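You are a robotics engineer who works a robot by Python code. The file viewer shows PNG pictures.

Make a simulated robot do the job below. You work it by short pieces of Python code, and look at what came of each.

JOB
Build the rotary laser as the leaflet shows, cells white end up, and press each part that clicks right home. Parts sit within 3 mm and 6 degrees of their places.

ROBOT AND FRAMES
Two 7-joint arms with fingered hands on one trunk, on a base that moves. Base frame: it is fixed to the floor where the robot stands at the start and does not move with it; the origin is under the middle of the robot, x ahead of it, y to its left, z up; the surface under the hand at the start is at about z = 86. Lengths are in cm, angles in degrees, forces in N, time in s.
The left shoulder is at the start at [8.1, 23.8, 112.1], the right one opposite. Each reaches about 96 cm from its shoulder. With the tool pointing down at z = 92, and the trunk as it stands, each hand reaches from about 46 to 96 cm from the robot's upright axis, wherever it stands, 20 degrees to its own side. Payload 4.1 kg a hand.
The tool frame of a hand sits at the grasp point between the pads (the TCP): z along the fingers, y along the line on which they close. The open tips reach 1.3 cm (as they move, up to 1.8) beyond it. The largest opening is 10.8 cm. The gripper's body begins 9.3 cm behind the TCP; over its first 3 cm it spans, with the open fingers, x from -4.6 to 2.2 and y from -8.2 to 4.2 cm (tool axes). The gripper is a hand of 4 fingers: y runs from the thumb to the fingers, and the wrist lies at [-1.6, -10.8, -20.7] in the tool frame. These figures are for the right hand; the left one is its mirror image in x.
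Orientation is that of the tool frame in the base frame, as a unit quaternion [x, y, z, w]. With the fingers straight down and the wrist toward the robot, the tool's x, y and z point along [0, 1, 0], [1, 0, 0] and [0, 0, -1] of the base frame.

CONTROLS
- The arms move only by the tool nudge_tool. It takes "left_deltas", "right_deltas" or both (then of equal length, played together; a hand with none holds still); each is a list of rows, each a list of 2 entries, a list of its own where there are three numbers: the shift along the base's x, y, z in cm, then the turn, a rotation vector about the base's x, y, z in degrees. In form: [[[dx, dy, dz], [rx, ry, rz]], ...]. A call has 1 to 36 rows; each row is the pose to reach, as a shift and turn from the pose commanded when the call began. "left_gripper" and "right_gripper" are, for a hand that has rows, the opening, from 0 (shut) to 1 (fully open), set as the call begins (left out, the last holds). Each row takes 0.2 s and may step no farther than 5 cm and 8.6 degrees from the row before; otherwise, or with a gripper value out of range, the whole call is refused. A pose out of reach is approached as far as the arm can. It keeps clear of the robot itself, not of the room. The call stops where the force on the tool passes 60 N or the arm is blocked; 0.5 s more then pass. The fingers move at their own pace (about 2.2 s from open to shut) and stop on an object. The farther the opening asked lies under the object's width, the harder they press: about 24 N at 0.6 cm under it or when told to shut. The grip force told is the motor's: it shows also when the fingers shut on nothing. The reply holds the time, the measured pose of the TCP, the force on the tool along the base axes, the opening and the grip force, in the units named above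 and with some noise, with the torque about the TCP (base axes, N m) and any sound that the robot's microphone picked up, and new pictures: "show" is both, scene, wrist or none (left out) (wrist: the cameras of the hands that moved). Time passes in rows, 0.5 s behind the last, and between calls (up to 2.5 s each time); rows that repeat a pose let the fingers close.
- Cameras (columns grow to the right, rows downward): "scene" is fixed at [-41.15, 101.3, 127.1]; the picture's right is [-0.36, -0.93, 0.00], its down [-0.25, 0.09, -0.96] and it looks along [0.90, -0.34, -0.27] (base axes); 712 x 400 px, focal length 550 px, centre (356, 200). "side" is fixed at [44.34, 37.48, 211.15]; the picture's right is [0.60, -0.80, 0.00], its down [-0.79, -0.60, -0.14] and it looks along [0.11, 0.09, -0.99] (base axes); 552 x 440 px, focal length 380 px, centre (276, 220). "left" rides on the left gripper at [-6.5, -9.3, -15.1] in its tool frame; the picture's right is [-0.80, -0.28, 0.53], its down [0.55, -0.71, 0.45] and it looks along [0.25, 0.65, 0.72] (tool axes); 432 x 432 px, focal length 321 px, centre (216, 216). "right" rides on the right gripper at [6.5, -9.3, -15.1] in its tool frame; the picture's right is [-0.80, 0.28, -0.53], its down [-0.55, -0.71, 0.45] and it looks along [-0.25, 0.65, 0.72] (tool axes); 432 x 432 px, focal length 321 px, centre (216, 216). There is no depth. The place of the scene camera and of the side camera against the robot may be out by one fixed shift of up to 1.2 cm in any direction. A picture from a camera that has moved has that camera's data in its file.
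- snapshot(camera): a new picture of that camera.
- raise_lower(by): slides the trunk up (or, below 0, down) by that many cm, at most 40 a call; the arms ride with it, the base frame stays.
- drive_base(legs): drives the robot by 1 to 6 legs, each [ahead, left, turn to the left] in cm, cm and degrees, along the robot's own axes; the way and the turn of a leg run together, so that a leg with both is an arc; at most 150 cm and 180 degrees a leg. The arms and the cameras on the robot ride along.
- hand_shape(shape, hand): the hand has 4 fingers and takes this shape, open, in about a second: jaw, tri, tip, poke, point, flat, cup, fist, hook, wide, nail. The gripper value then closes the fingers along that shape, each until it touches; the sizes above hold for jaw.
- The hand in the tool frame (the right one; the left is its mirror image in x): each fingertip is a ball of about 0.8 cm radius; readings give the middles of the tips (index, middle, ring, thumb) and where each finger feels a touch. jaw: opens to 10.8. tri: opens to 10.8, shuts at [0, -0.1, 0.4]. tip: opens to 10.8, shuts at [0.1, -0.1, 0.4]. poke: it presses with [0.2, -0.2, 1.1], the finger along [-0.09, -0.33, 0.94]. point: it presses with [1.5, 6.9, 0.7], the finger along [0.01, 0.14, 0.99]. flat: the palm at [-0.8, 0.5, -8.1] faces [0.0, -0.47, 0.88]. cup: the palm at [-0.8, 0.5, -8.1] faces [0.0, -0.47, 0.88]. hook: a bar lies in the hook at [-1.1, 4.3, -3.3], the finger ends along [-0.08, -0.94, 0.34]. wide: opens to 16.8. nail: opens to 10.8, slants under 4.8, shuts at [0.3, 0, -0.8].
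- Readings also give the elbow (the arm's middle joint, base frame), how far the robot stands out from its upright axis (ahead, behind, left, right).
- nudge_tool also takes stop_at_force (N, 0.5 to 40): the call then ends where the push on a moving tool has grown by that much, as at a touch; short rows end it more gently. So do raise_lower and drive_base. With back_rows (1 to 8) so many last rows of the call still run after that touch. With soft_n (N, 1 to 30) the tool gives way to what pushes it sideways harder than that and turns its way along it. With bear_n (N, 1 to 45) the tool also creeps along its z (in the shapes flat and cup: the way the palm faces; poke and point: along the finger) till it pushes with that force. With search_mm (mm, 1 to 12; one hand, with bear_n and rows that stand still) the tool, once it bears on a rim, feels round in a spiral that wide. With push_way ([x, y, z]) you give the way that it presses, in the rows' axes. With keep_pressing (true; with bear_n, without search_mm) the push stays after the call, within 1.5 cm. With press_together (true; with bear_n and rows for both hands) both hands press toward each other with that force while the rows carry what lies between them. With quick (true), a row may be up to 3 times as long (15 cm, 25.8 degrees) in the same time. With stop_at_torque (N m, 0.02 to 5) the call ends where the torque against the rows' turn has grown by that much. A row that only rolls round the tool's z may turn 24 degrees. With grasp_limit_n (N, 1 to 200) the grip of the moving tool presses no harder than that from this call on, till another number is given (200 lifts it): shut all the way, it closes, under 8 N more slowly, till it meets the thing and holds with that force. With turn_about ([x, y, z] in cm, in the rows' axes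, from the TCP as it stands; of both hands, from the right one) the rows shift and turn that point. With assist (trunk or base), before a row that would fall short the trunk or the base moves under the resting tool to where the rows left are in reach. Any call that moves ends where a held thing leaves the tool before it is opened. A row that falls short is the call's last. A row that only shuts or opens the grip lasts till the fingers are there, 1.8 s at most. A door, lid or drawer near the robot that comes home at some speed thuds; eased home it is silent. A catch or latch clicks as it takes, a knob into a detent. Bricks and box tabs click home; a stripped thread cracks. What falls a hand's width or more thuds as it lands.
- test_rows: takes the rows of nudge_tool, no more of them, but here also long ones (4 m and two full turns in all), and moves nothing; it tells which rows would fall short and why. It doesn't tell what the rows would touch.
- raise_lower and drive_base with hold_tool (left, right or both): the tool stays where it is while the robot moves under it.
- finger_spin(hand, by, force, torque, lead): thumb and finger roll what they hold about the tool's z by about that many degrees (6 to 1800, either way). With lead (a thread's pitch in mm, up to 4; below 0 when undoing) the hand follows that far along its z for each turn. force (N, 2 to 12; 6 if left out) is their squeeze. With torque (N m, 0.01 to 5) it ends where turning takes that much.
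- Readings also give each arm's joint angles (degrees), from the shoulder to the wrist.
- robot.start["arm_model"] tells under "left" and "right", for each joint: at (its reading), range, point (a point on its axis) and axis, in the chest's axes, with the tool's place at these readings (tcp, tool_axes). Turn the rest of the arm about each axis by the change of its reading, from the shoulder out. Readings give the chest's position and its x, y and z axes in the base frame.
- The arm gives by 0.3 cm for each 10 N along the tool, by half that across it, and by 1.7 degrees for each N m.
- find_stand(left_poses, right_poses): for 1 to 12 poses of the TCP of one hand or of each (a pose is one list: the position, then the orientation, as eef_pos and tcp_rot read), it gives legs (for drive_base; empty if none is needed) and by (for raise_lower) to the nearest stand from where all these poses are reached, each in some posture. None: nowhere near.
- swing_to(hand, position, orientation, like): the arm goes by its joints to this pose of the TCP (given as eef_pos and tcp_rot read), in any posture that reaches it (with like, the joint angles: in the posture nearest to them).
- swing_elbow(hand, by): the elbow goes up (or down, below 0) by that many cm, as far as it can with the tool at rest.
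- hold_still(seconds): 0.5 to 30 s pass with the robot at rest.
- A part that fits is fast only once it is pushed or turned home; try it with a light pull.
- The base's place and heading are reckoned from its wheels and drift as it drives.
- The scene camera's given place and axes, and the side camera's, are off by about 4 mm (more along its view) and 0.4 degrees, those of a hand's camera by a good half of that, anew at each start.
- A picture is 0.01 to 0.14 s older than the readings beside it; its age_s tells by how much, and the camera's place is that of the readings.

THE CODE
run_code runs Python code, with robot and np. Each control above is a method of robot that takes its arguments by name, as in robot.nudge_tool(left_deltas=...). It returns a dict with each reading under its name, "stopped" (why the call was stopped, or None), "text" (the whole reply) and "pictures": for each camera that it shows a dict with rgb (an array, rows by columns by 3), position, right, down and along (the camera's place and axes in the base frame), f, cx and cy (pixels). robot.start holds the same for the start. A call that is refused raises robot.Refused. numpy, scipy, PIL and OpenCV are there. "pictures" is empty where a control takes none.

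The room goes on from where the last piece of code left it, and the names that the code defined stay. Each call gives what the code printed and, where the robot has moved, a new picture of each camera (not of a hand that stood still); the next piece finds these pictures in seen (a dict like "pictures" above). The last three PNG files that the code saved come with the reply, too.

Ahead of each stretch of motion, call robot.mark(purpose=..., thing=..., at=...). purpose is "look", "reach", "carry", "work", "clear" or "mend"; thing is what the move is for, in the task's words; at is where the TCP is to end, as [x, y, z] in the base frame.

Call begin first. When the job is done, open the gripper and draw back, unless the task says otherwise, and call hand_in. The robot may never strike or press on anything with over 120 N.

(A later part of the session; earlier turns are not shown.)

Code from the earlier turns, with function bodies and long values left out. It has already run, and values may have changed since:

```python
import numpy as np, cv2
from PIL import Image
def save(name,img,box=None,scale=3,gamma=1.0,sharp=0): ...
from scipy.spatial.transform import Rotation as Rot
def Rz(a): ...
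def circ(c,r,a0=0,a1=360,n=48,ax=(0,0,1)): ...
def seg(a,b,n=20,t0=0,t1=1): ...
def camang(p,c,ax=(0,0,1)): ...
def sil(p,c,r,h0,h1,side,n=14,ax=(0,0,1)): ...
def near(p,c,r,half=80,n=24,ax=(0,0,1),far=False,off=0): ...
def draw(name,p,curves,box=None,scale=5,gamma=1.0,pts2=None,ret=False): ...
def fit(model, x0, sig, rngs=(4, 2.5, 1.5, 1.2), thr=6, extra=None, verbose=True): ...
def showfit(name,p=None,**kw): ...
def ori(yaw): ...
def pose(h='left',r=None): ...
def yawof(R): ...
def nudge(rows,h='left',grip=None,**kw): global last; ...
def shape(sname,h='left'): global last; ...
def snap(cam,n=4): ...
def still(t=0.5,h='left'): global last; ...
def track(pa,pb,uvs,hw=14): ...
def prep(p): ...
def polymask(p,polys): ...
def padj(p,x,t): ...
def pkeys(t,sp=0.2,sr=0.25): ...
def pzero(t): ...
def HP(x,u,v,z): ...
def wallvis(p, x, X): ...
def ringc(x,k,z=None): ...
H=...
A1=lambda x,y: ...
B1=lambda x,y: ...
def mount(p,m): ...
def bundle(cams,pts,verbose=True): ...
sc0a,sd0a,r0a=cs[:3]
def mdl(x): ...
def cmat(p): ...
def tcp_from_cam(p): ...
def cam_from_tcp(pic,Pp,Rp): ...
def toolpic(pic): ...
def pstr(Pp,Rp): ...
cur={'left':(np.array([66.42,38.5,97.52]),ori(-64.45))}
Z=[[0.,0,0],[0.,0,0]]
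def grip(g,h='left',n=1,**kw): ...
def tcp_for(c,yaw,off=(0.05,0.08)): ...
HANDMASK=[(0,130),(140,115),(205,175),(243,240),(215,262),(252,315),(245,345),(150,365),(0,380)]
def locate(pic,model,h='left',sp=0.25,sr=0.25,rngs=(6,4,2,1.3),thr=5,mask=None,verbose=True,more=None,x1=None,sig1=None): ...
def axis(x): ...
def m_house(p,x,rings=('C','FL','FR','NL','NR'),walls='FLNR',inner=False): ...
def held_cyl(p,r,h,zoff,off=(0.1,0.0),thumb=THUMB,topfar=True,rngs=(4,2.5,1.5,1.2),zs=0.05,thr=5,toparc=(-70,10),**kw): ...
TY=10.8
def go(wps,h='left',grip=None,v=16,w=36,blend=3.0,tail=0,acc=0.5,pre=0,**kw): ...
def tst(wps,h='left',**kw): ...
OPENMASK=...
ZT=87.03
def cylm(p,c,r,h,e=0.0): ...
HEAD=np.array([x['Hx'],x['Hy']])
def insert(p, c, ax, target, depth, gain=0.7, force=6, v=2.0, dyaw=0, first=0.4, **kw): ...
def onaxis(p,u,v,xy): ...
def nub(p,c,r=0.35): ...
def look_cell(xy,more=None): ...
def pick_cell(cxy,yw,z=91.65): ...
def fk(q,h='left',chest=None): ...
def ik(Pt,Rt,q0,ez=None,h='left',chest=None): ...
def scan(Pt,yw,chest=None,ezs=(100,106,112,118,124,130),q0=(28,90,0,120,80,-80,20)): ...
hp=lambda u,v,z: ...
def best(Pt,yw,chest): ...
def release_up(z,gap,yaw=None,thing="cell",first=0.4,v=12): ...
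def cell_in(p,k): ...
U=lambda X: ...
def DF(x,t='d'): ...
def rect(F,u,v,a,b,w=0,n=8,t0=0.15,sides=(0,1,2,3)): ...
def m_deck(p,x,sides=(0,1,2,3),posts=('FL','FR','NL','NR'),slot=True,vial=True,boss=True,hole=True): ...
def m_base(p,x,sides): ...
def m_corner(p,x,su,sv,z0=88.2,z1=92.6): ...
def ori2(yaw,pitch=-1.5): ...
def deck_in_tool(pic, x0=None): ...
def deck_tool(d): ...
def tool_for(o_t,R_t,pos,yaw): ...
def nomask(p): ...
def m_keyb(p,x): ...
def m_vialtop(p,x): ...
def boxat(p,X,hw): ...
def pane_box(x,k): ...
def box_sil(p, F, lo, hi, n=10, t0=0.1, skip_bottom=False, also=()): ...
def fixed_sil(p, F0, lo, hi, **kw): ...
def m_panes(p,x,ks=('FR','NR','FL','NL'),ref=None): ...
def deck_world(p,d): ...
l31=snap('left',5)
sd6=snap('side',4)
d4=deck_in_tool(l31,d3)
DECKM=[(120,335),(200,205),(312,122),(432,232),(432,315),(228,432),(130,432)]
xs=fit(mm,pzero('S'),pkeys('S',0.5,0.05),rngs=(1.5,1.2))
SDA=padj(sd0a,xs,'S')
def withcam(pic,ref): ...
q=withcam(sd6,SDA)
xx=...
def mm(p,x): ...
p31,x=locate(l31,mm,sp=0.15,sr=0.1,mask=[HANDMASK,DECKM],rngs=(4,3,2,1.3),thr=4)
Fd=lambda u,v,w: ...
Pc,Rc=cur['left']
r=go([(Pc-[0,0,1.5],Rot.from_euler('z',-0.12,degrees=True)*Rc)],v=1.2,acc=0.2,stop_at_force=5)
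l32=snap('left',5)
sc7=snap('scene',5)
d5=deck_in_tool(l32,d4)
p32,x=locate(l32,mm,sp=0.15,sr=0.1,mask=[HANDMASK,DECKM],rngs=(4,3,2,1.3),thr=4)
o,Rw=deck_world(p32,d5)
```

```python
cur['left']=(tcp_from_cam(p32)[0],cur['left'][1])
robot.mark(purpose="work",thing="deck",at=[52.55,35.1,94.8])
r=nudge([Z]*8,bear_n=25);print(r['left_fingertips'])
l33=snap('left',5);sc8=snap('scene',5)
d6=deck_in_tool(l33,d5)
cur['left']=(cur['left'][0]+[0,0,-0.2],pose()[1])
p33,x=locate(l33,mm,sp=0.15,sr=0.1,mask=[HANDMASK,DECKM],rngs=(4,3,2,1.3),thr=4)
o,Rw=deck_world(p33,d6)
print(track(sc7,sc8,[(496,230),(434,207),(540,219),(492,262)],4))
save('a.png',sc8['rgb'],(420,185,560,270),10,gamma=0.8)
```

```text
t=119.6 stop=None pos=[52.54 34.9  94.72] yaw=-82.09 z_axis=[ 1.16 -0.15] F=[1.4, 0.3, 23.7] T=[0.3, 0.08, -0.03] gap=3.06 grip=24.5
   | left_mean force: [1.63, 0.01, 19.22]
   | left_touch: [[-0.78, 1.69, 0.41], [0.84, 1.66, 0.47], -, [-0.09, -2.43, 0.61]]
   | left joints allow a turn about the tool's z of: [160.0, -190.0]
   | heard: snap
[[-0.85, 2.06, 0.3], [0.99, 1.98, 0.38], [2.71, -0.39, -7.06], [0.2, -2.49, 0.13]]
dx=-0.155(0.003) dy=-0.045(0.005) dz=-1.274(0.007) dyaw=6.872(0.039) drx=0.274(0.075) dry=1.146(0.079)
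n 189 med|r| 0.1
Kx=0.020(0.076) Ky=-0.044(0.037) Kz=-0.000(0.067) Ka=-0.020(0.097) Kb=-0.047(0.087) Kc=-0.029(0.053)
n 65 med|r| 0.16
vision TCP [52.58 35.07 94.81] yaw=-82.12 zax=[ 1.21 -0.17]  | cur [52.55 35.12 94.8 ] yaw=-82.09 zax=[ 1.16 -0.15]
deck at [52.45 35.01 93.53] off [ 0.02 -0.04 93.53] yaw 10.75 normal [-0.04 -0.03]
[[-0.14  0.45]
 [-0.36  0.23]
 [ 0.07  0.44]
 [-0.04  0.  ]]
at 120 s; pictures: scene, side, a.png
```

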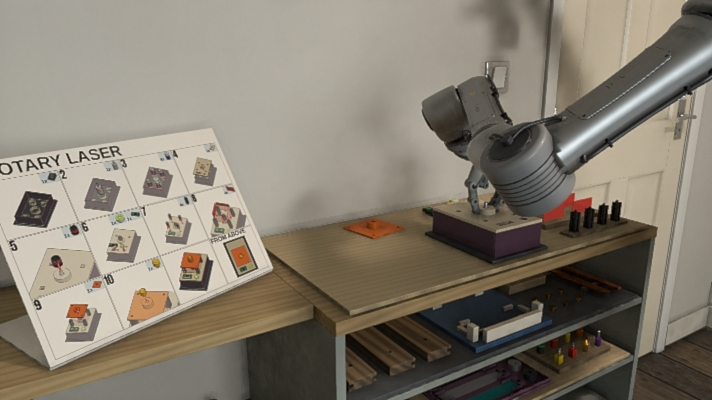

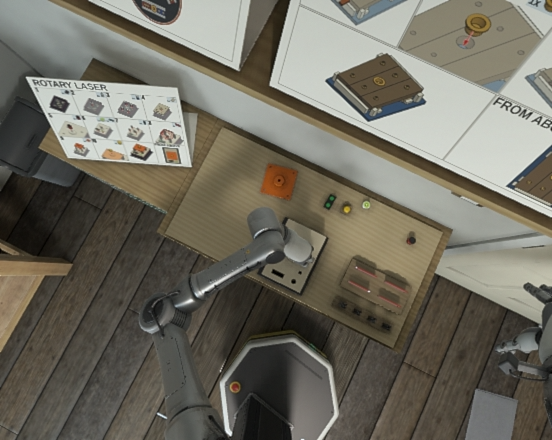

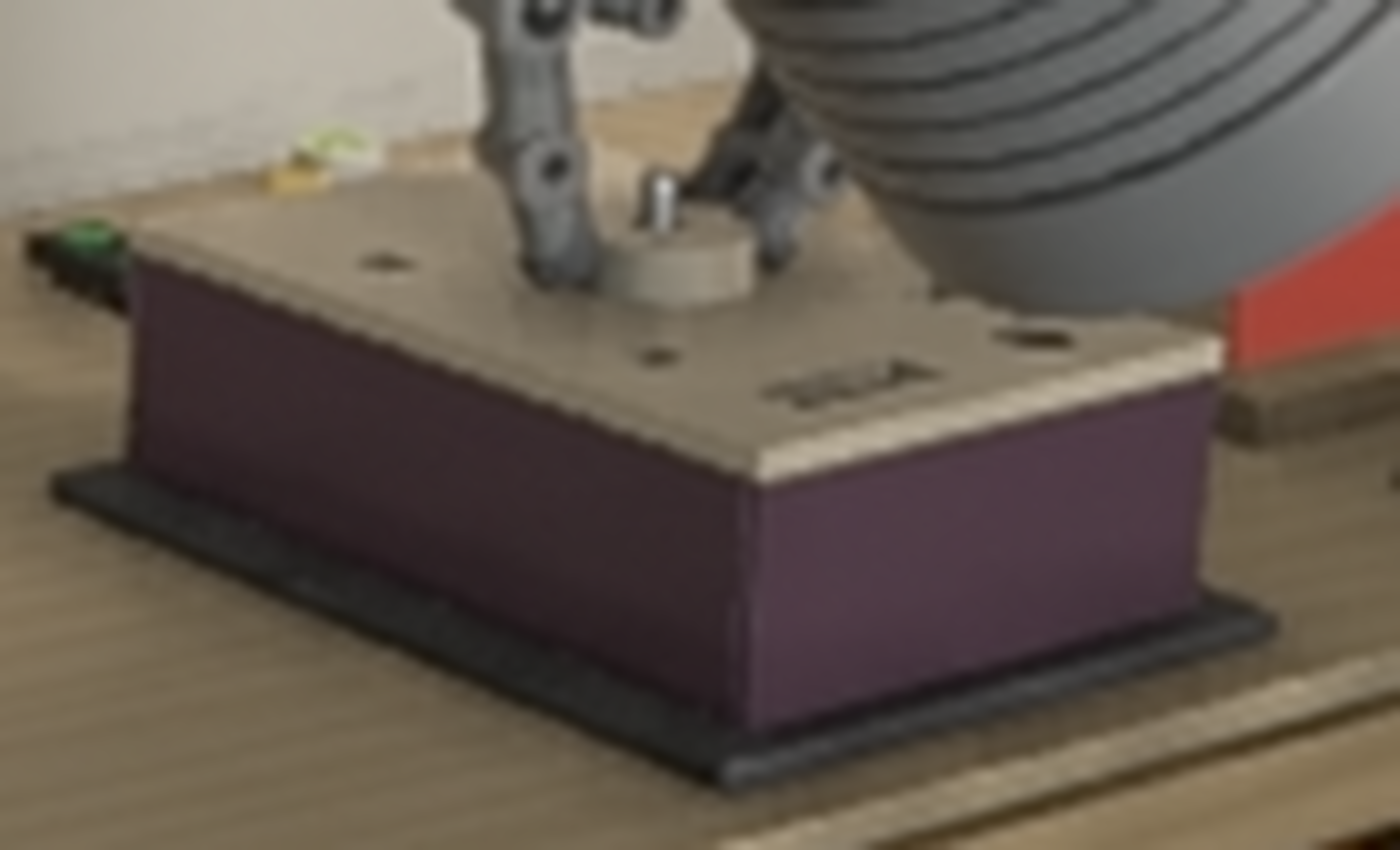

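```python
def pull(dz,n=3):
    rows=[[[0.,0,float(dz*min(1,(i+1)/n))],[0.,0,0]] for i in range(n+2)]
    r=nudge(rows);cur['left']=(cur['left'][0]+[0,0,dz],cur['left'][1]);return r
cur['left']=(np.array([52.56,35.08,94.81-0.71]),cur['left'][1])
r=pull(0.98)
sc9=snap('scene',4);print(track(sc8,sc9,[(496,230),(434,207),(540,219),(492,262)],4))
```

```text
t=121.1 stop=None pos=[52.65 35.   94.69] yaw=-82.21 z_axis=[ 1.08 -0.73] F=[2.9, -1.9, 3.3] T=[0.01, 0.0, -0.05] gap=2.98 grip=24.4
   | left_mean force: [2.33, -1.51, 2.88]
   | left_touch: [[-0.72, 1.71, 0.35], [0.66, 1.63, 0.49], -, [-0.11, -2.09, 0.35]]
   | left joints allow a turn about the tool's z of: [160.0, -190.0]
[[-0.    0.  ]
 [ 0.01  0.03]
 [-0.01 -0.  ]
 [ 0.09 -0.04]]
at 121 s; pictures: scene, side
```

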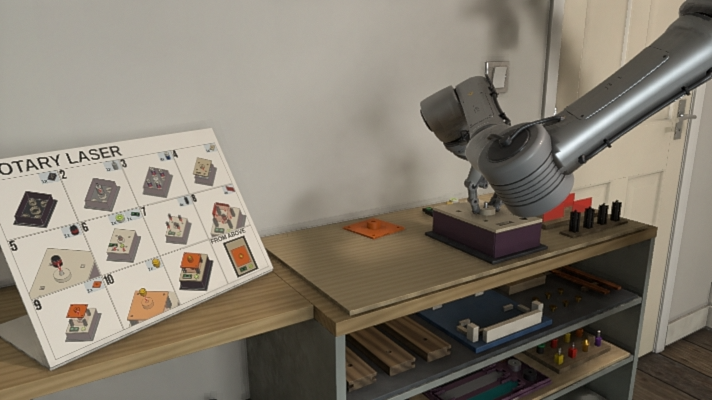

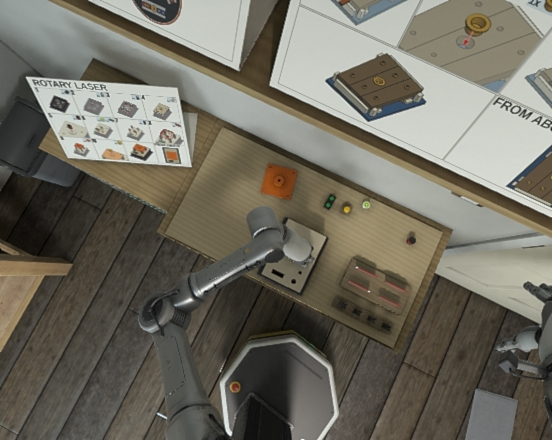

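```python
r=pull(0.42,2)
sc9=snap('scene',4);print(track(sc8,sc9,[(496,230),(434,207),(540,219),(492,262)],4))
```

```text
t=122.4 stop=None pos=[52.6  34.95 94.93] yaw=-82.21 z_axis=[ 0.85 -0.63] F=[0.5, -1.3, -6.9] T=[-0.05, -0.02, -0.07] gap=2.9 grip=23.5
   | left_mean force: [0.72, -1.6, -6.4]
   | left_touch: [[-0.69, 1.86, 0.38], [0.8, 1.55, 0.49], -, [-0.05, -1.98, 0.21]]
   | left joints allow a turn about the tool's z of: [160.0, -180.0]
[[-0.01 -0.01]
 [ 0.01  0.03]
 [ 0.01 -0.05]
 [ 0.05 -0.02]]
at 122 s; pictures: scene, side
```

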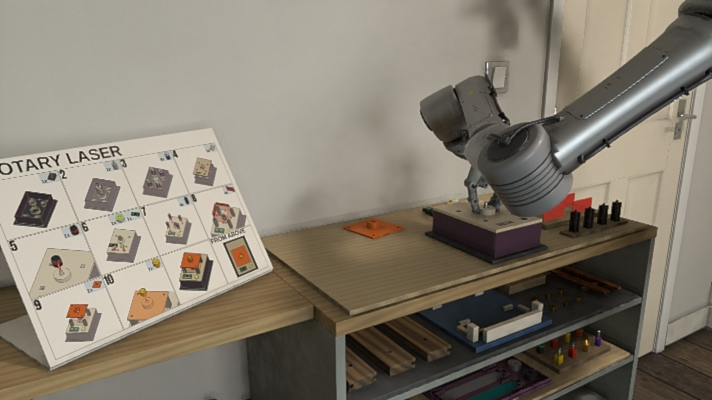

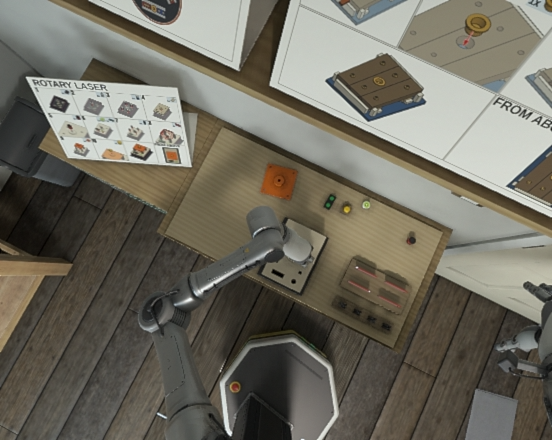

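```python
XD=dict(dx=H['hx'],dy=H['hy'],dz=93.53,dyaw=TY)
cur['left']=(np.array([52.55,35.06,95.35]),pose()[1])
release_up(99.2,4.6,yaw=-76,thing="deck",first=0.0)
l34=snap('left',5)
p34,x=locate(l34,lambda p,x:m_deck(p,x),sp=0.2,sr=0.15,mask=[OPENMASK],x1=XD,rngs=(6,3,1.5,1.2),thr=3)
showfit('a.png',box=(100,100,432,432),scale=3)
cur['left']=(tcp_from_cam(p34)[0],ori(yawof(tcp_from_cam(p34)[1])))
yw=-40;T=tcp_for((*HEAD,88.65),yw,(0.0,0.15))
wp=[((T[0]-4,T[1]+4,97),yw-3),((T[0],T[1],91.8),yw)]
tst(wp+[(T,None)])
```

```text
t=125.9 stop=None pos=[52.57 35.02 98.85] yaw=-75.86 z_axis=[-0.01  0.11] F=[-0.5, -0.6, 0.0] T=[-0.03, 0.01, 0.0] gap=4.6 grip=0.1
   | left joints allow a turn about the tool's z of: [160.0, -170.0]
Kx=-0.120(0.029) Ky=0.159(0.025) Kz=-0.208(0.021) Ka=-0.060(0.071) Kb=-0.017(0.075) Kc=0.143(0.037)
n 254 med|r| 0.13
vision TCP [52.45 35.22 99.  ] yaw=-75.86 zax=[ 0.02 -0.06]  | cur [52.55 35.06 99.2 ] yaw=-76.00 zax=[0. 0.]
a.png box (100, 100, 432, 432) scale 3
13 every row is in reach
at 126 s; pictures: scene, left, side, a.png
```

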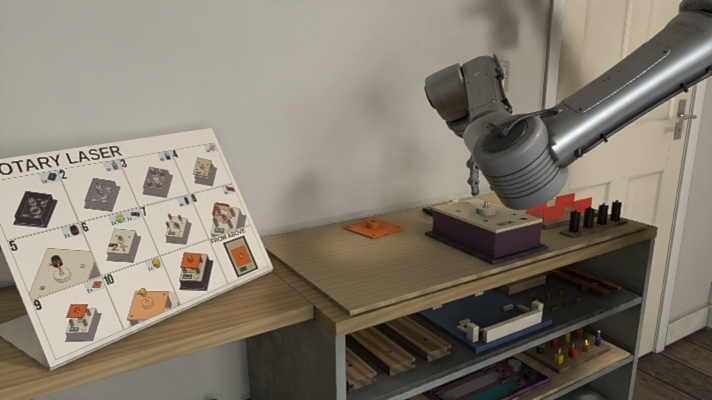

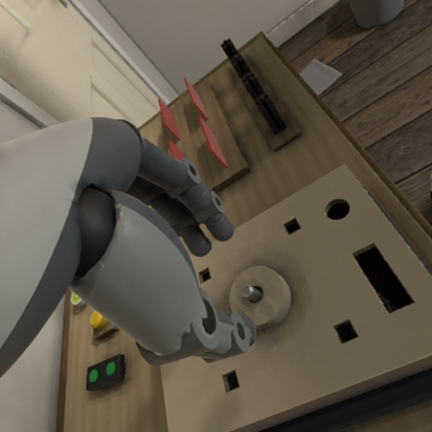

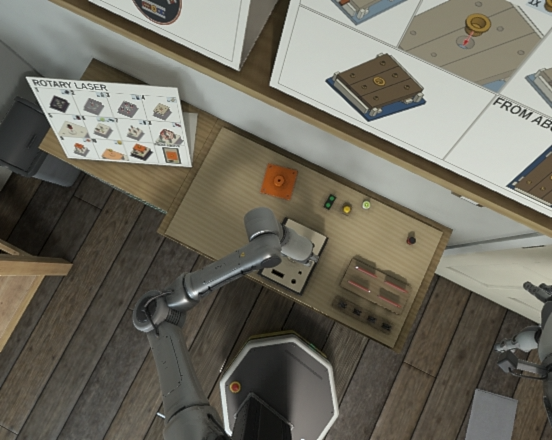

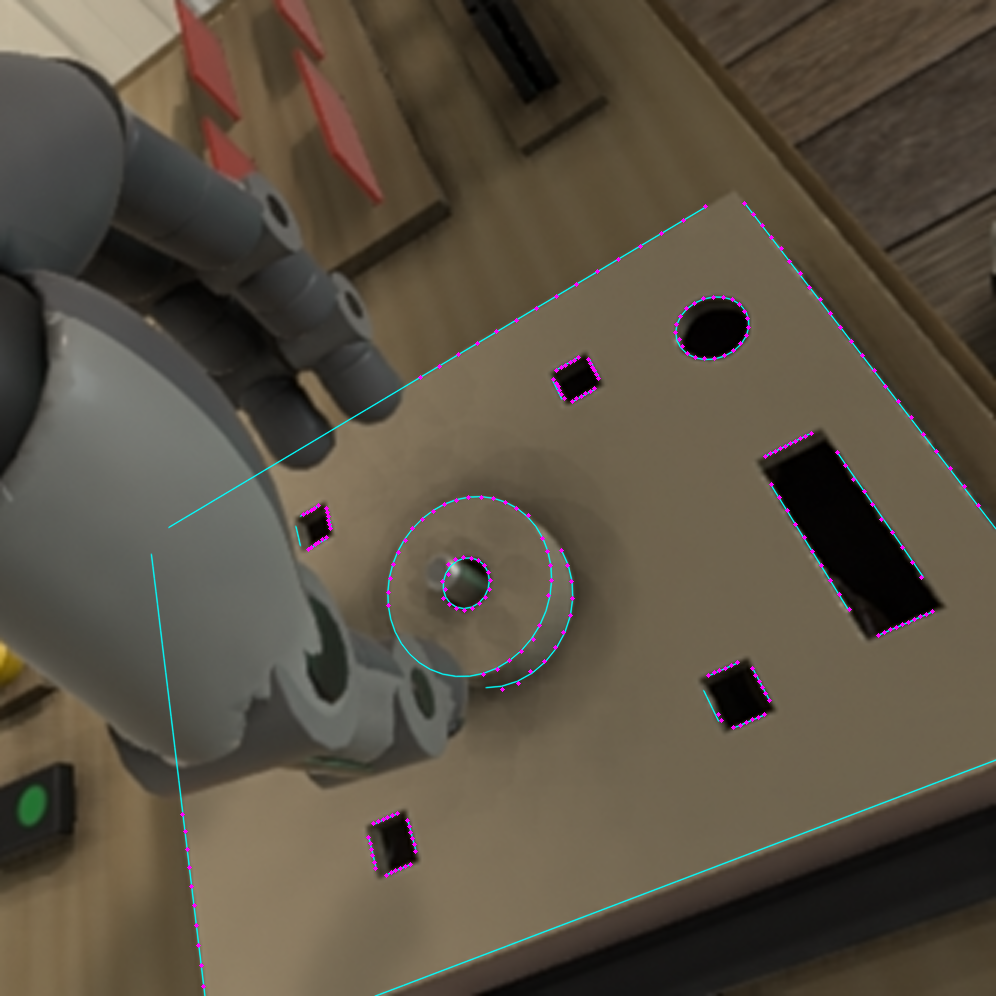

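```python
robot.mark(purpose="reach",thing="head",at=list(map(float,T)))
r=go(wp,grip=4.0,blend=4,v=20,tail=2);print(r['left_elbow'],r['left_joint angles'])
l35=snap('left',6)
def mm(p,x): return cylm(p,(x['Cx'],x['Cy'],ZT),x['r'],x['h'])
p35,x=locate(l35,mm,sp=0.1,sr=0.1,mask=[OPENMASK],x1=dict(Cx=HEAD[0],Cy=HEAD[1],r=1.13,h=2.33),sig1=dict(Cx=.3,Cy=.3,r=.02,h=.04))
showfit('a.png')
```

```text
t=129.6 stop=None pos=[79.41  7.19 91.55] yaw=-40.20 z_axis=[-0.25  0.26] F=[0.2, -0.5, -0.1] T=[-0.01, 0.01, -0.02] gap=3.99 grip=0.0
   | left_mean force: [0.1, 0.03, -0.15]
   | left joints allow a turn about the tool's z of: [30.0, -90.0]
[39.39, 26.38, 112.38] [49.3, 13.1, -31.1, 60.0, 41.3, -59.3, -8.7]
Kx=-0.013(0.095) Ky=-0.009(0.095) Kz=-0.008(0.092) Ka=0.005(0.098) Kb=0.008(0.099) Kc=-0.002(0.100) Cx=79.545(0.114) Cy=7.433(0.101) r=1.137(0.010) h=2.317(0.029)
n 62 med|r| 0.21
vision TCP [79.3   7.44 91.79] yaw=-40.00 zax=[-0.01  0.01]  | cur [79.31  7.45 91.8 ] yaw=-40.00 zax=[0. 0.]
a.png box (208, 255, 286, 329) scale 12
at 130 s; pictures: scene, left, side, a.png
```

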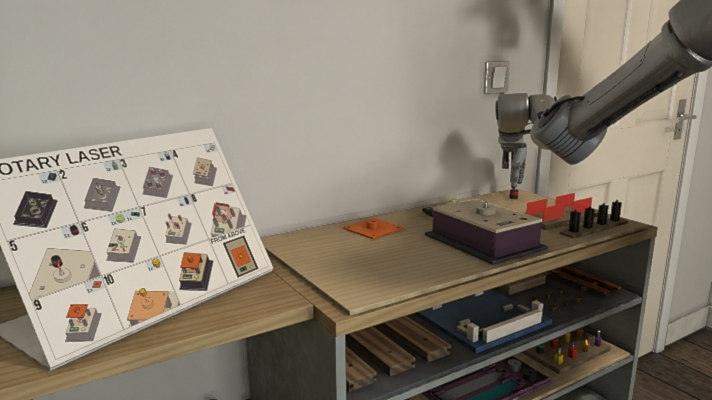

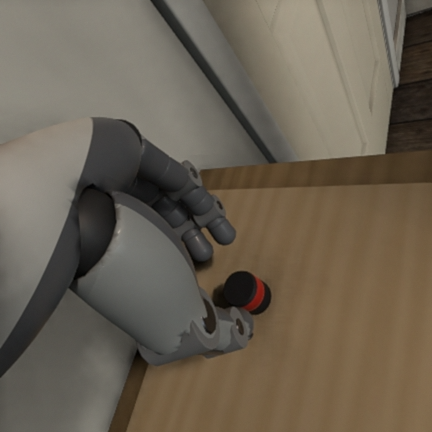

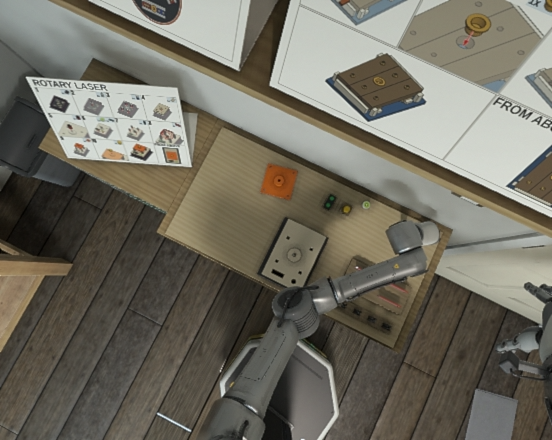

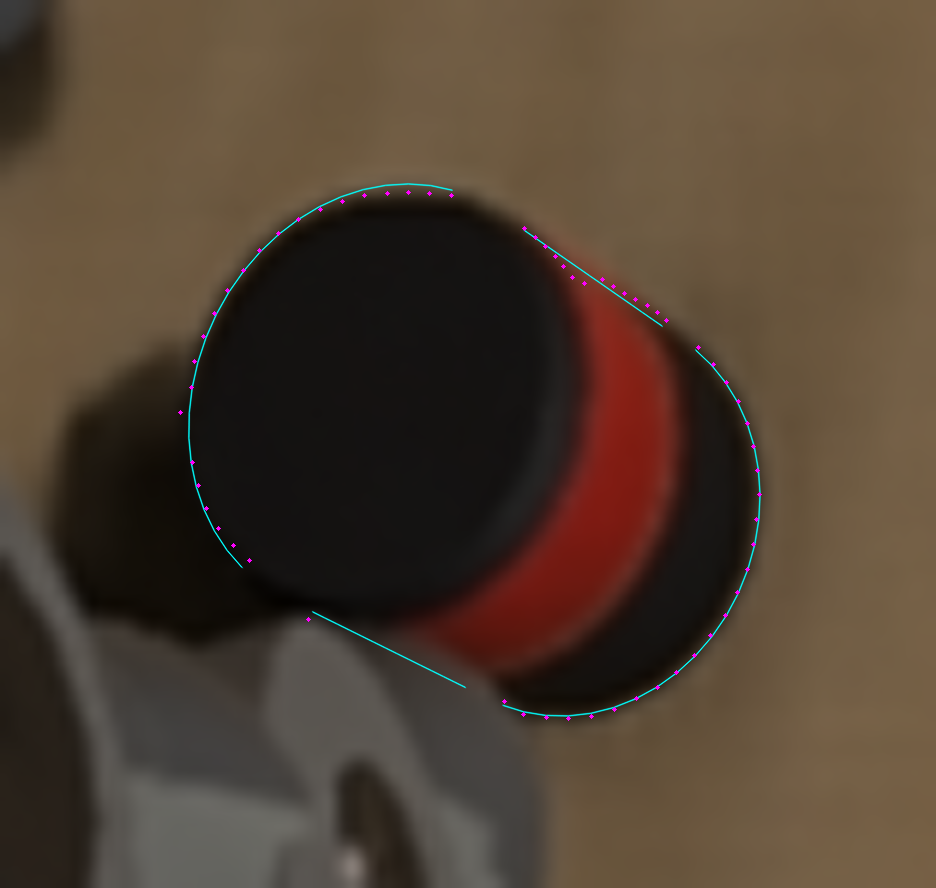

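```python
HD=dict(r=x['r'],h=x['h'],z1=0.95,z2=1.75);hx0=np.array([x['Cx'],x['Cy'],ZT])
xx=fit(lambda y:[(p35,near(p35,hx0+[0,0,y[k]],HD['r'],65,16)) for k in('z1','z2')],HD,dict(z1=.3,z2=.3),rngs=(3,2,1.3));HD.update(xx)
cur['left']=(tcp_from_cam(p35)[0],ori(yw))
T=tcp_for((hx0[0],hx0[1],88.7),yw,(0.0,0.15));zoff=88.7-ZT
go([(T,yw)],v=6);r=grip(0,n=4,grasp_limit_n=18)
l36=snap('left',6)
TH3=[(0,130),(140,115),(160,200),(190,250),(200,272),(212,285),(230,281),(250,291),(254,312),(245,330),(150,355),(0,380)]
def held_head(p,zoff,zs=0.05):
    q=dict(p);polymask(q,[TH3]);Pp,Rp=tcp_from_cam(p);c0=Pp+Rp.apply([0,0.15,zoff]);r=HD['r'];h=HD['h']
    def m(x):
        ax=axis(x);c=np.array([x['x'],x['y'],x['z']]);a,_=camang(q,c,ax)
        return [(q,near(q,c,r,80,24,ax)),(q,near(q,c+ax*HD['z1'],r,70,20,ax)),(q,near(q,c+ax*HD['z2'],r,70,20,ax)),(q,sil(q,c,r,0.1,1.0,1,6,ax)),(q,circ(c+ax*h,r-0.03,a+110,a+240,16,ax))]
    x=fit(m,dict(x=c0[0],y=c0[1],z=c0[2],tx=0,ty=0),dict(x=.4,y=.4,z=zs,tx=4,ty=4),rngs=(3,2,1.3),thr=4)
    c=np.array([x['x'],x['y'],x['z']]);print('bottom in tool',Rp.inv().apply(c-Pp),'axis in tool',Rp.inv().apply(axis(x))*57.3);return x,c
x,c=held_head(cam_from_tcp(l36,*cur['left']),zoff);showfit('a.png',gamma=0.6)
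```

```text
z1=1.041(0.018) z2=2.110(0.016)
n 30 med|r| 0.1
t=131.2 stop=None pos=[79.61  7.3  88.51] yaw=-40.20 z_axis=[-0.25  0.26] F=[-0.6, -0.3, 0.1] T=[0.05, 0.0, 0.01] gap=3.99 grip=0.0
   | left joints allow a turn about the tool's z of: [20.0, -90.0]
t=133.3 stop=None pos=[79.6   7.3  88.53] yaw=-40.20 z_axis=[-0.25  0.26] F=[-1.1, -0.9, 0.7] T=[-0.04, -0.01, 0.01] gap=1.69 grip=12.4
   | left_mean force: [0.15, 0.13, 0.33]
   | left_touch: [[-0.56, 0.85, 0.36], [0.64, 0.93, 0.42], -, [0.14, -1.27, 0.35]]
   | left joints allow a turn about the tool's z of: [20.0, -90.0]
[[-0.87, 1.46, 0.37], [0.97, 1.5, 0.38], [2.66, -0.69, -6.62], [0.1, -1.81, 0.3]] [('left_touch', [[-0.56, 0.85, 0.36], [0.64, 0.93, 0.42], None, [0.14, -1.27, 0.35]])]
x=79.406(0.035) y=7.465(0.015) z=87.067(0.045) tx=0.992(0.544) ty=1.052(0.534)
n 48 med|r| 0.12
bottom in tool [-0.06  0.02  1.63] axis in tool [  1.44   0.08 -57.28]
a.png box (184, 238, 268, 318) scale 12
at 133 s; pictures: scene, left, side, a.png
```

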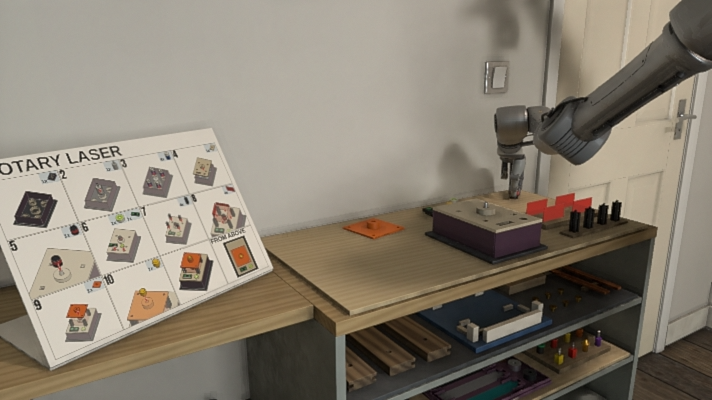

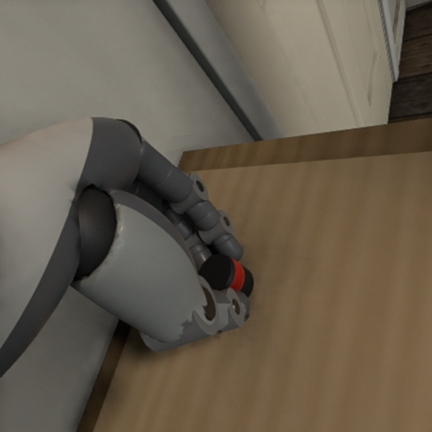

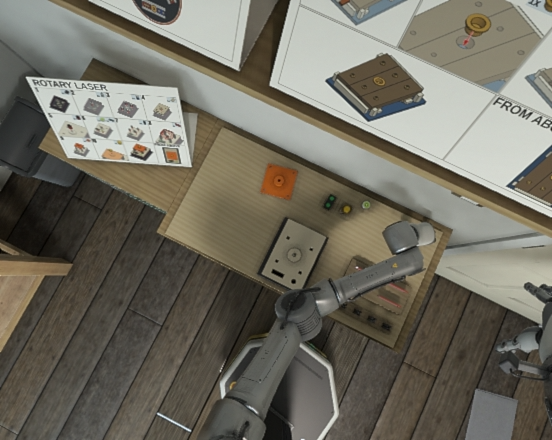

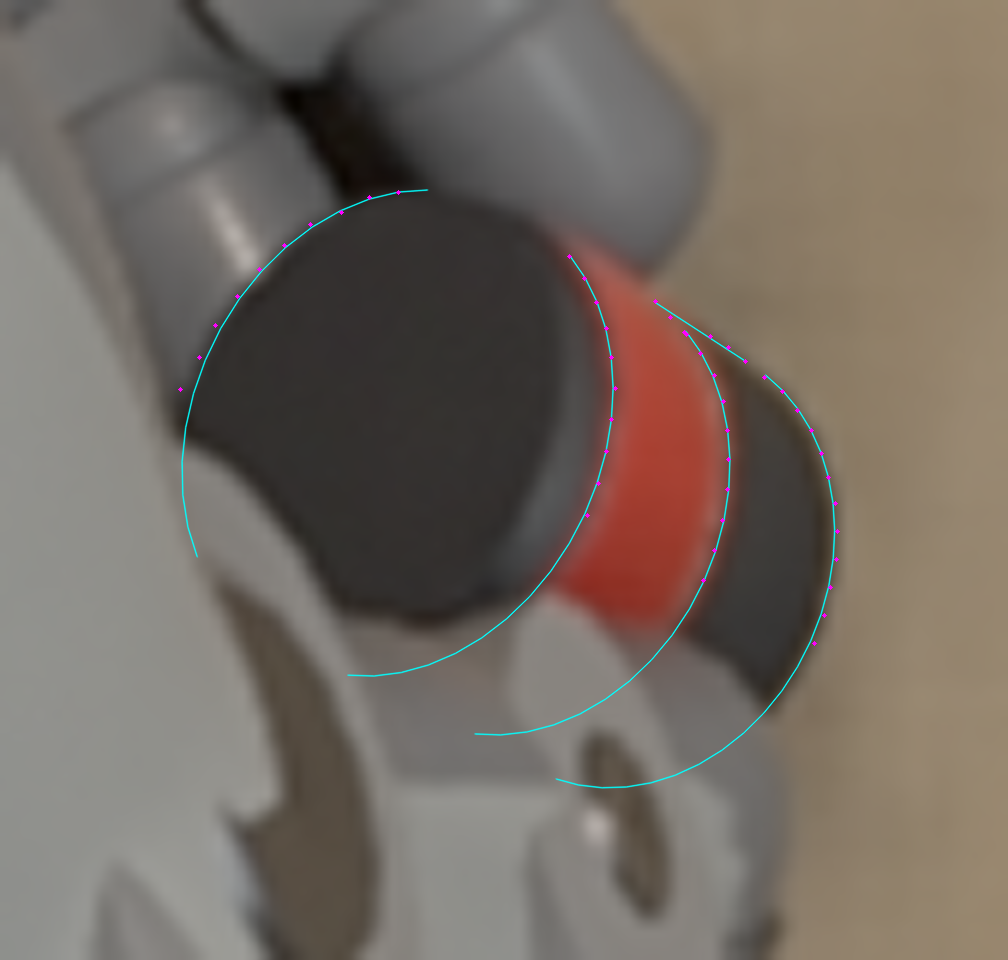

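```python
p33d,_=None,None
def loc_deck(pic,mask,start=None,boss=True,hole=False,**kw):
    global cur
    keep=cur['left']
    if start is not None: cur['left']=start
    p,x=locate(pic,lambda p,x:m_deck(p,x,boss=boss,hole=hole,**kw),sp=0.2,sr=0.12,mask=mask,x1=XD,rngs=(6,3,1.5,1.2),thr=3)
    cur['left']=keep;return p
p33d=loc_deck(l33,[HANDMASK],tcp_from_cam(p33),boss=False)
qs=[nomask(p34),nomask(p33d)]
def mm(x):
    c=np.array([x['x'],x['y'],94.75]);out=[]
    for q in qs: out+=[(q,near(q,c+[0,0,x['h']],x['r'],75,14,far=True)),(q,sil(q,c,x['r'],0.55,x['h']-0.1,1,6)),(q,sil(q,c,x['r'],0.55,x['h']-0.1,-1,6))]
    return out
xs=fit(mm,dict(x=H['hx'],y=H['hy'],h=1.15,r=0.4),dict(x=.1,y=.1,h=.2,r=.02),rngs=(2.5,1.5,1.2),thr=4)
ims=[draw('',q,[m[1] for m in mm(xs) if m[0] is q],boxat(q,[H['hx'],H['hy'],95.3],18),14,gamma=0.8,ret=True) for q in qs];Image.fromarray(np.hstack(ims)).save('a.png')
yw=-58;T2=tcp_for((H['hx'],H['hy'],95.95+0.7+zoff),yw,(-0.03,0.05))
wp=[((T[0]-0.5,T[1]+0.5,95),None),((T2[0]+8,T2[1]-8,100),yw+5),((T2[0],T2[1],100),yw),(T2,None)]
tst(wp+[(T2-[0,0,2.5],None)],blend=2.5)
```

```text
Kx=-0.025(0.022) Ky=0.034(0.016) Kz=-0.000(0.017) Ka=-0.029(0.059) Kb=0.034(0.066) Kc=0.046(0.036)
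n 181 med|r| 0.1
vision TCP [52.55 35.1  94.81] yaw=-82.08 zax=[ 1.17 -0.2 ]  | cur [52.58 35.07 94.81] yaw=-82.12 zax=[ 1.21 -0.17]
x=52.456(0.037) y=35.133(0.036) h=1.081(0.070) r=0.362(0.008)
n 45 med|r| 0.33
14 every row is in reach
at 133 s; pictures: scene, side, a.png
```

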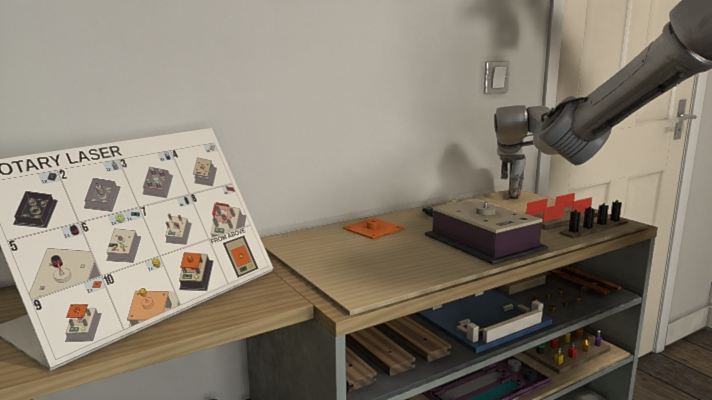

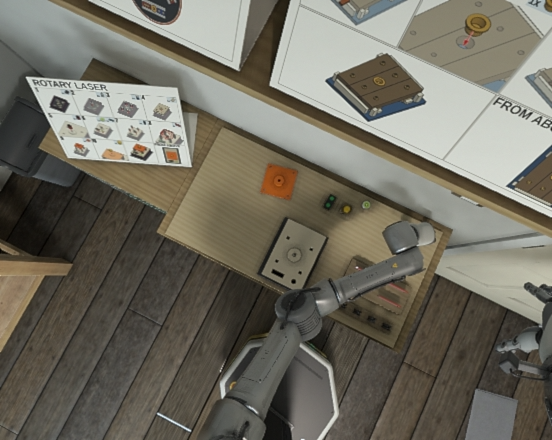

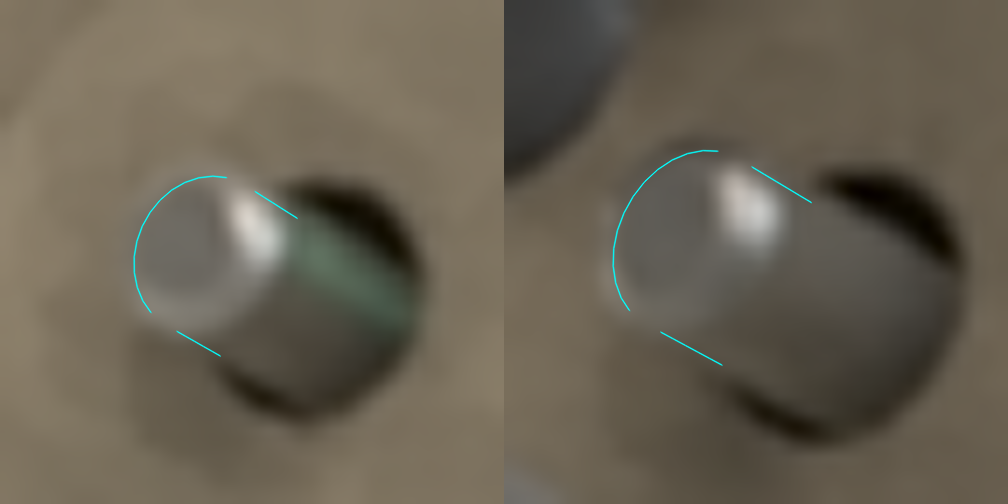

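```python
SH=np.array([52.455,35.075,95.95])
robot.mark(purpose="carry",thing="head",at=[float(T2[0]),float(T2[1]),96.5])
r=go(wp,blend=2.5,v=17,tail=2);print(r['left_elbow'],r['left_joint angles'],r['left_fingertips'])
if not r['stopped']:
    l37=snap('left',6)
    HM3=[(0,130),(140,115),(205,175),(246,245),(258,280),(252,305),(245,328),(150,355),(0,380)]
    p37=loc_deck(l37,[HM3]);showfit('a.png',box=(100,100,432,432),scale=3)
    x,c=held_head(p37,1.65);showfit('b.png',gamma=0.6);print(SH-c)
```

```text
t=138.4 stop=None pos=[52.51 34.93 98.18] yaw=-58.06 z_axis=[-0.25  0.05] F=[-0.2, 0.3, 0.0] T=[0.01, -0.01, 0.0] gap=1.76 grip=12.6
   | left_mean force: [0.11, -0.06, -0.13]
   | left_touch: [[-0.66, 0.88, 0.38], [0.67, 0.91, 0.43], -, [0.06, -1.21, 0.29]]
   | left joints allow a turn about the tool's z of: [180.0, -150.0]
[15.4, 52.35, 110.4] [8.8, 49.1, -5.0, 117.9, 72.5, -79.2, -27.8] [[-1.09, 1.3, 0.42], [0.97, 1.5, 0.38], [2.78, -0.44, -7.11], [0.1, -1.81, 0.3]]
Kx=-0.016(0.025) Ky=0.036(0.026) Kz=-0.089(0.019) Ka=-0.215(0.072) Kb=0.015(0.073) Kc=-0.034(0.027)
n 231 med|r| 0.14
vision TCP [52.4  35.08 98.25] yaw=-58.03 zax=[-0.02 -0.21]  | cur [52.43 35.1  98.32] yaw=-58.00 zax=[0. 0.]
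a.png box (100, 100, 432, 432) scale 3
x=52.339(0.030) y=35.041(0.023) z=96.624(0.047) tx=2.020(0.424) ty=-0.081(0.635)
n 48 med|r| 0.14
bottom in tool [-0.07 -0.01  1.62] axis in tool [  1.54   1.31 -57.26]
b.png box (184, 238, 268, 318) scale 12
[ 0.12  0.03 -0.67]
at 138 s; pictures: scene, left, side, a.png, b.png
```

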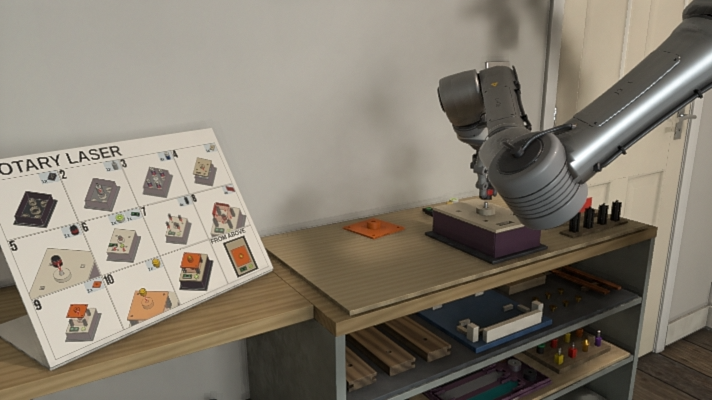

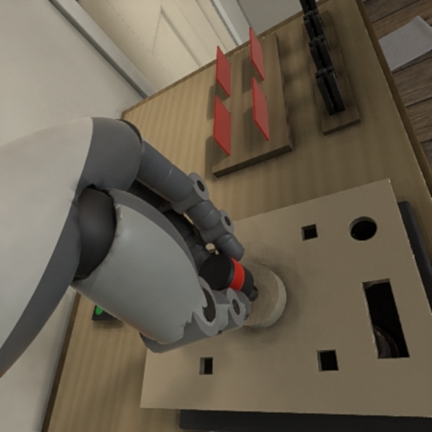

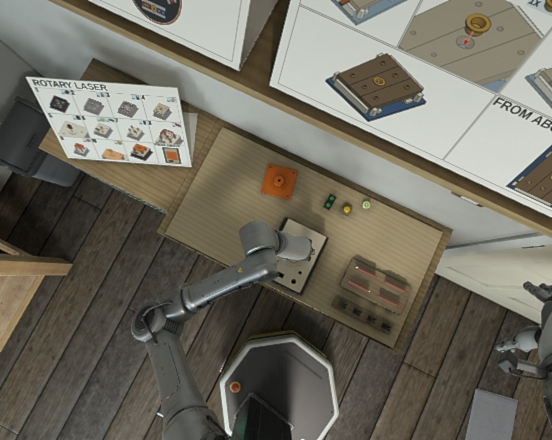

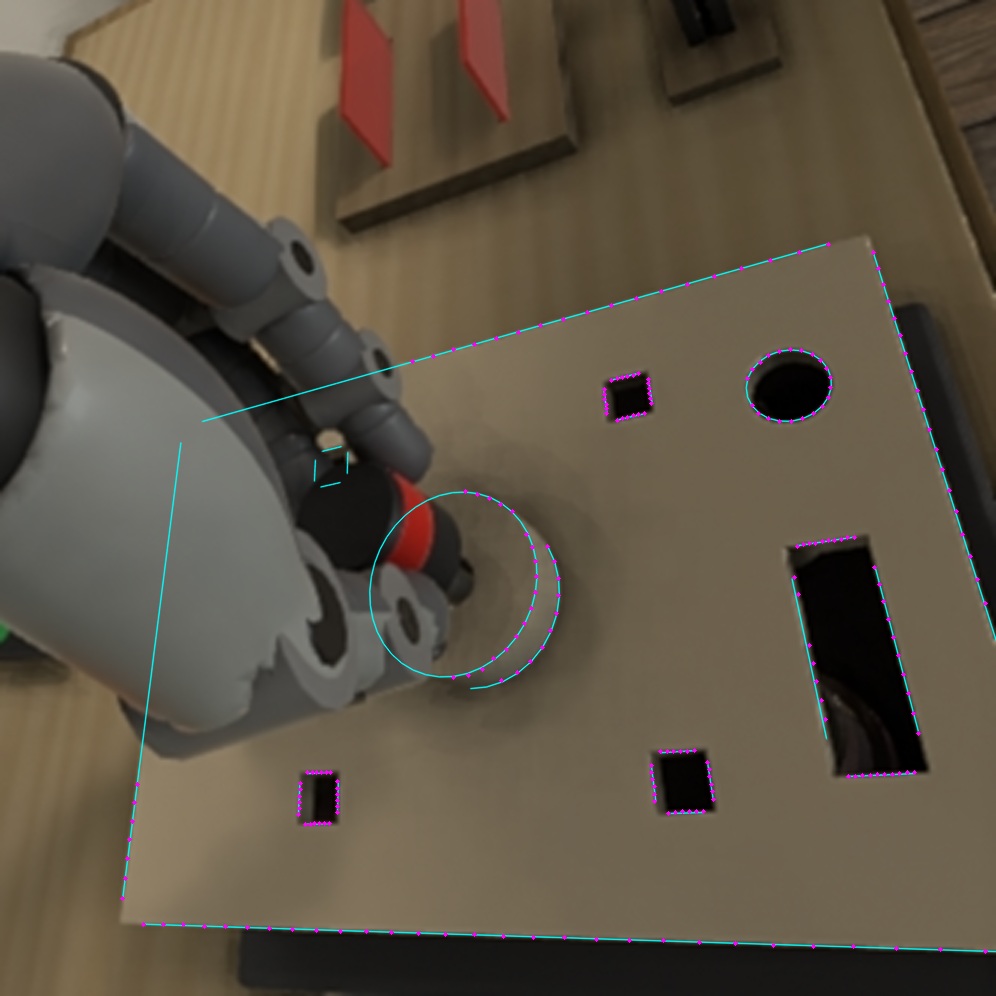

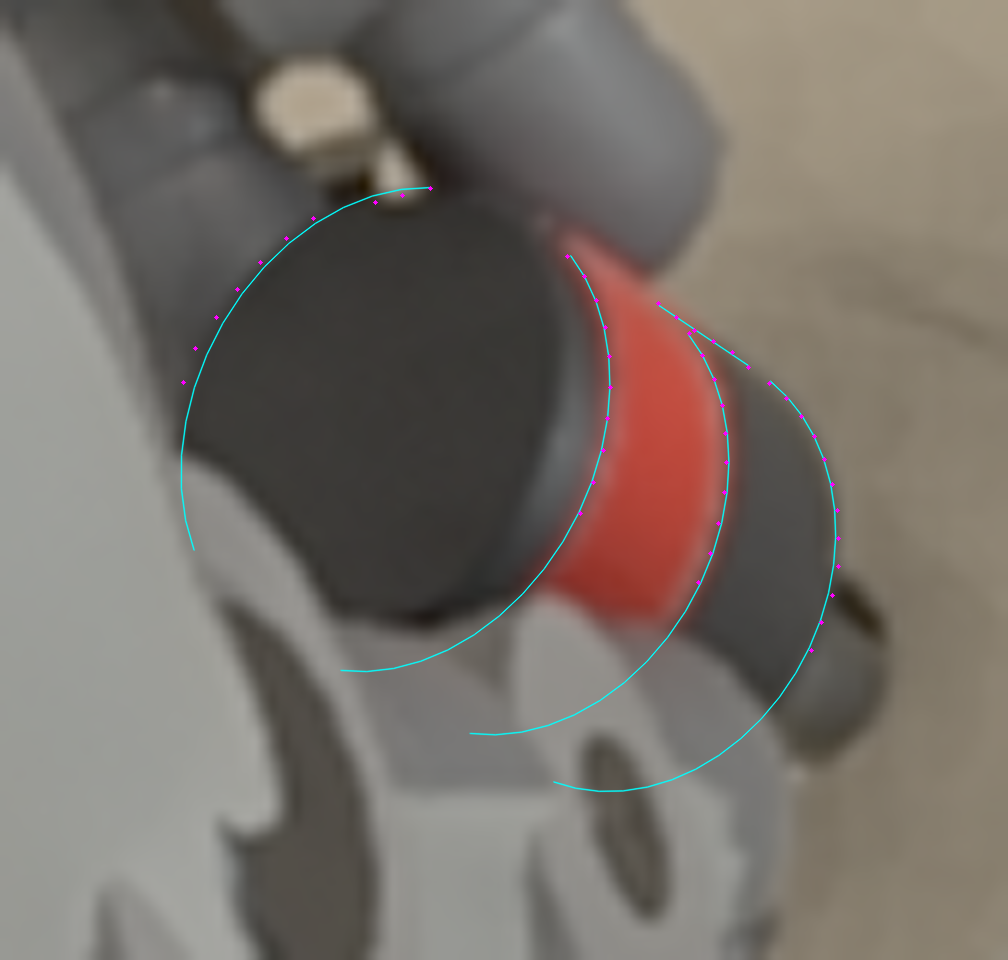

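```python
r=insert(p37,c,axis(x),SH,2.2,gain=0.6,force=5,v=1.5,first=0.25)
l38=snap('left',5);p38=loc_deck(l38,[HM3]);x,c=held_head(p38,1.63,zs=0.1);showfit('b.png',gamma=0.6);print(c-SH)
```

```text
t=140.3 stop=stopped in row 7 (left hand): the force on the tool changed by as much as was asked; the commanded pose now lies on the row's line, as far along as the tool got pos=[52.59 34.93 97.07] yaw=-58.07 z_axis=[ 1.12 -0.16] F=[0.7, -0.3, 0.1] T=[0.01, 0.0, -0.04] gap=1.64 grip=17.8
   | left_touch: [[-0.67, 0.81, 0.42], [0.71, 0.91, 0.35], -, [0.05, -1.33, 0.35]]
   | left joints allow a turn about the tool's z of: [180.0, -160.0]
   | stopped in row 7 (left hand): the force on the tool changed by as much as was asked; the commanded pose now lies on the row's line, as far along as the tool got
Kx=-0.142(0.022) Ky=0.213(0.023) Kz=-0.081(0.018) Ka=-0.200(0.069) Kb=-0.068(0.069) Kc=0.032(0.028)
n 227 med|r| 0.14
vision TCP [52.47 35.1  97.02] yaw=-58.04 zax=[ 1.19 -0.36]  | cur [52.59 34.93 97.07] yaw=-58.07 zax=[ 1.12 -0.16]
x=52.361(0.048) y=35.105(0.032) z=95.491(0.077) tx=1.001(0.429) ty=0.477(0.650)
n 48 med|r| 0.18
bottom in tool [-0.11 -0.09  1.52] axis in tool [  1.92   1.06 -57.26]
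b.png box (183, 238, 268, 319) scale 12
[-0.09  0.03 -0.46]
at 140 s; pictures: scene, left, side, b.png
```

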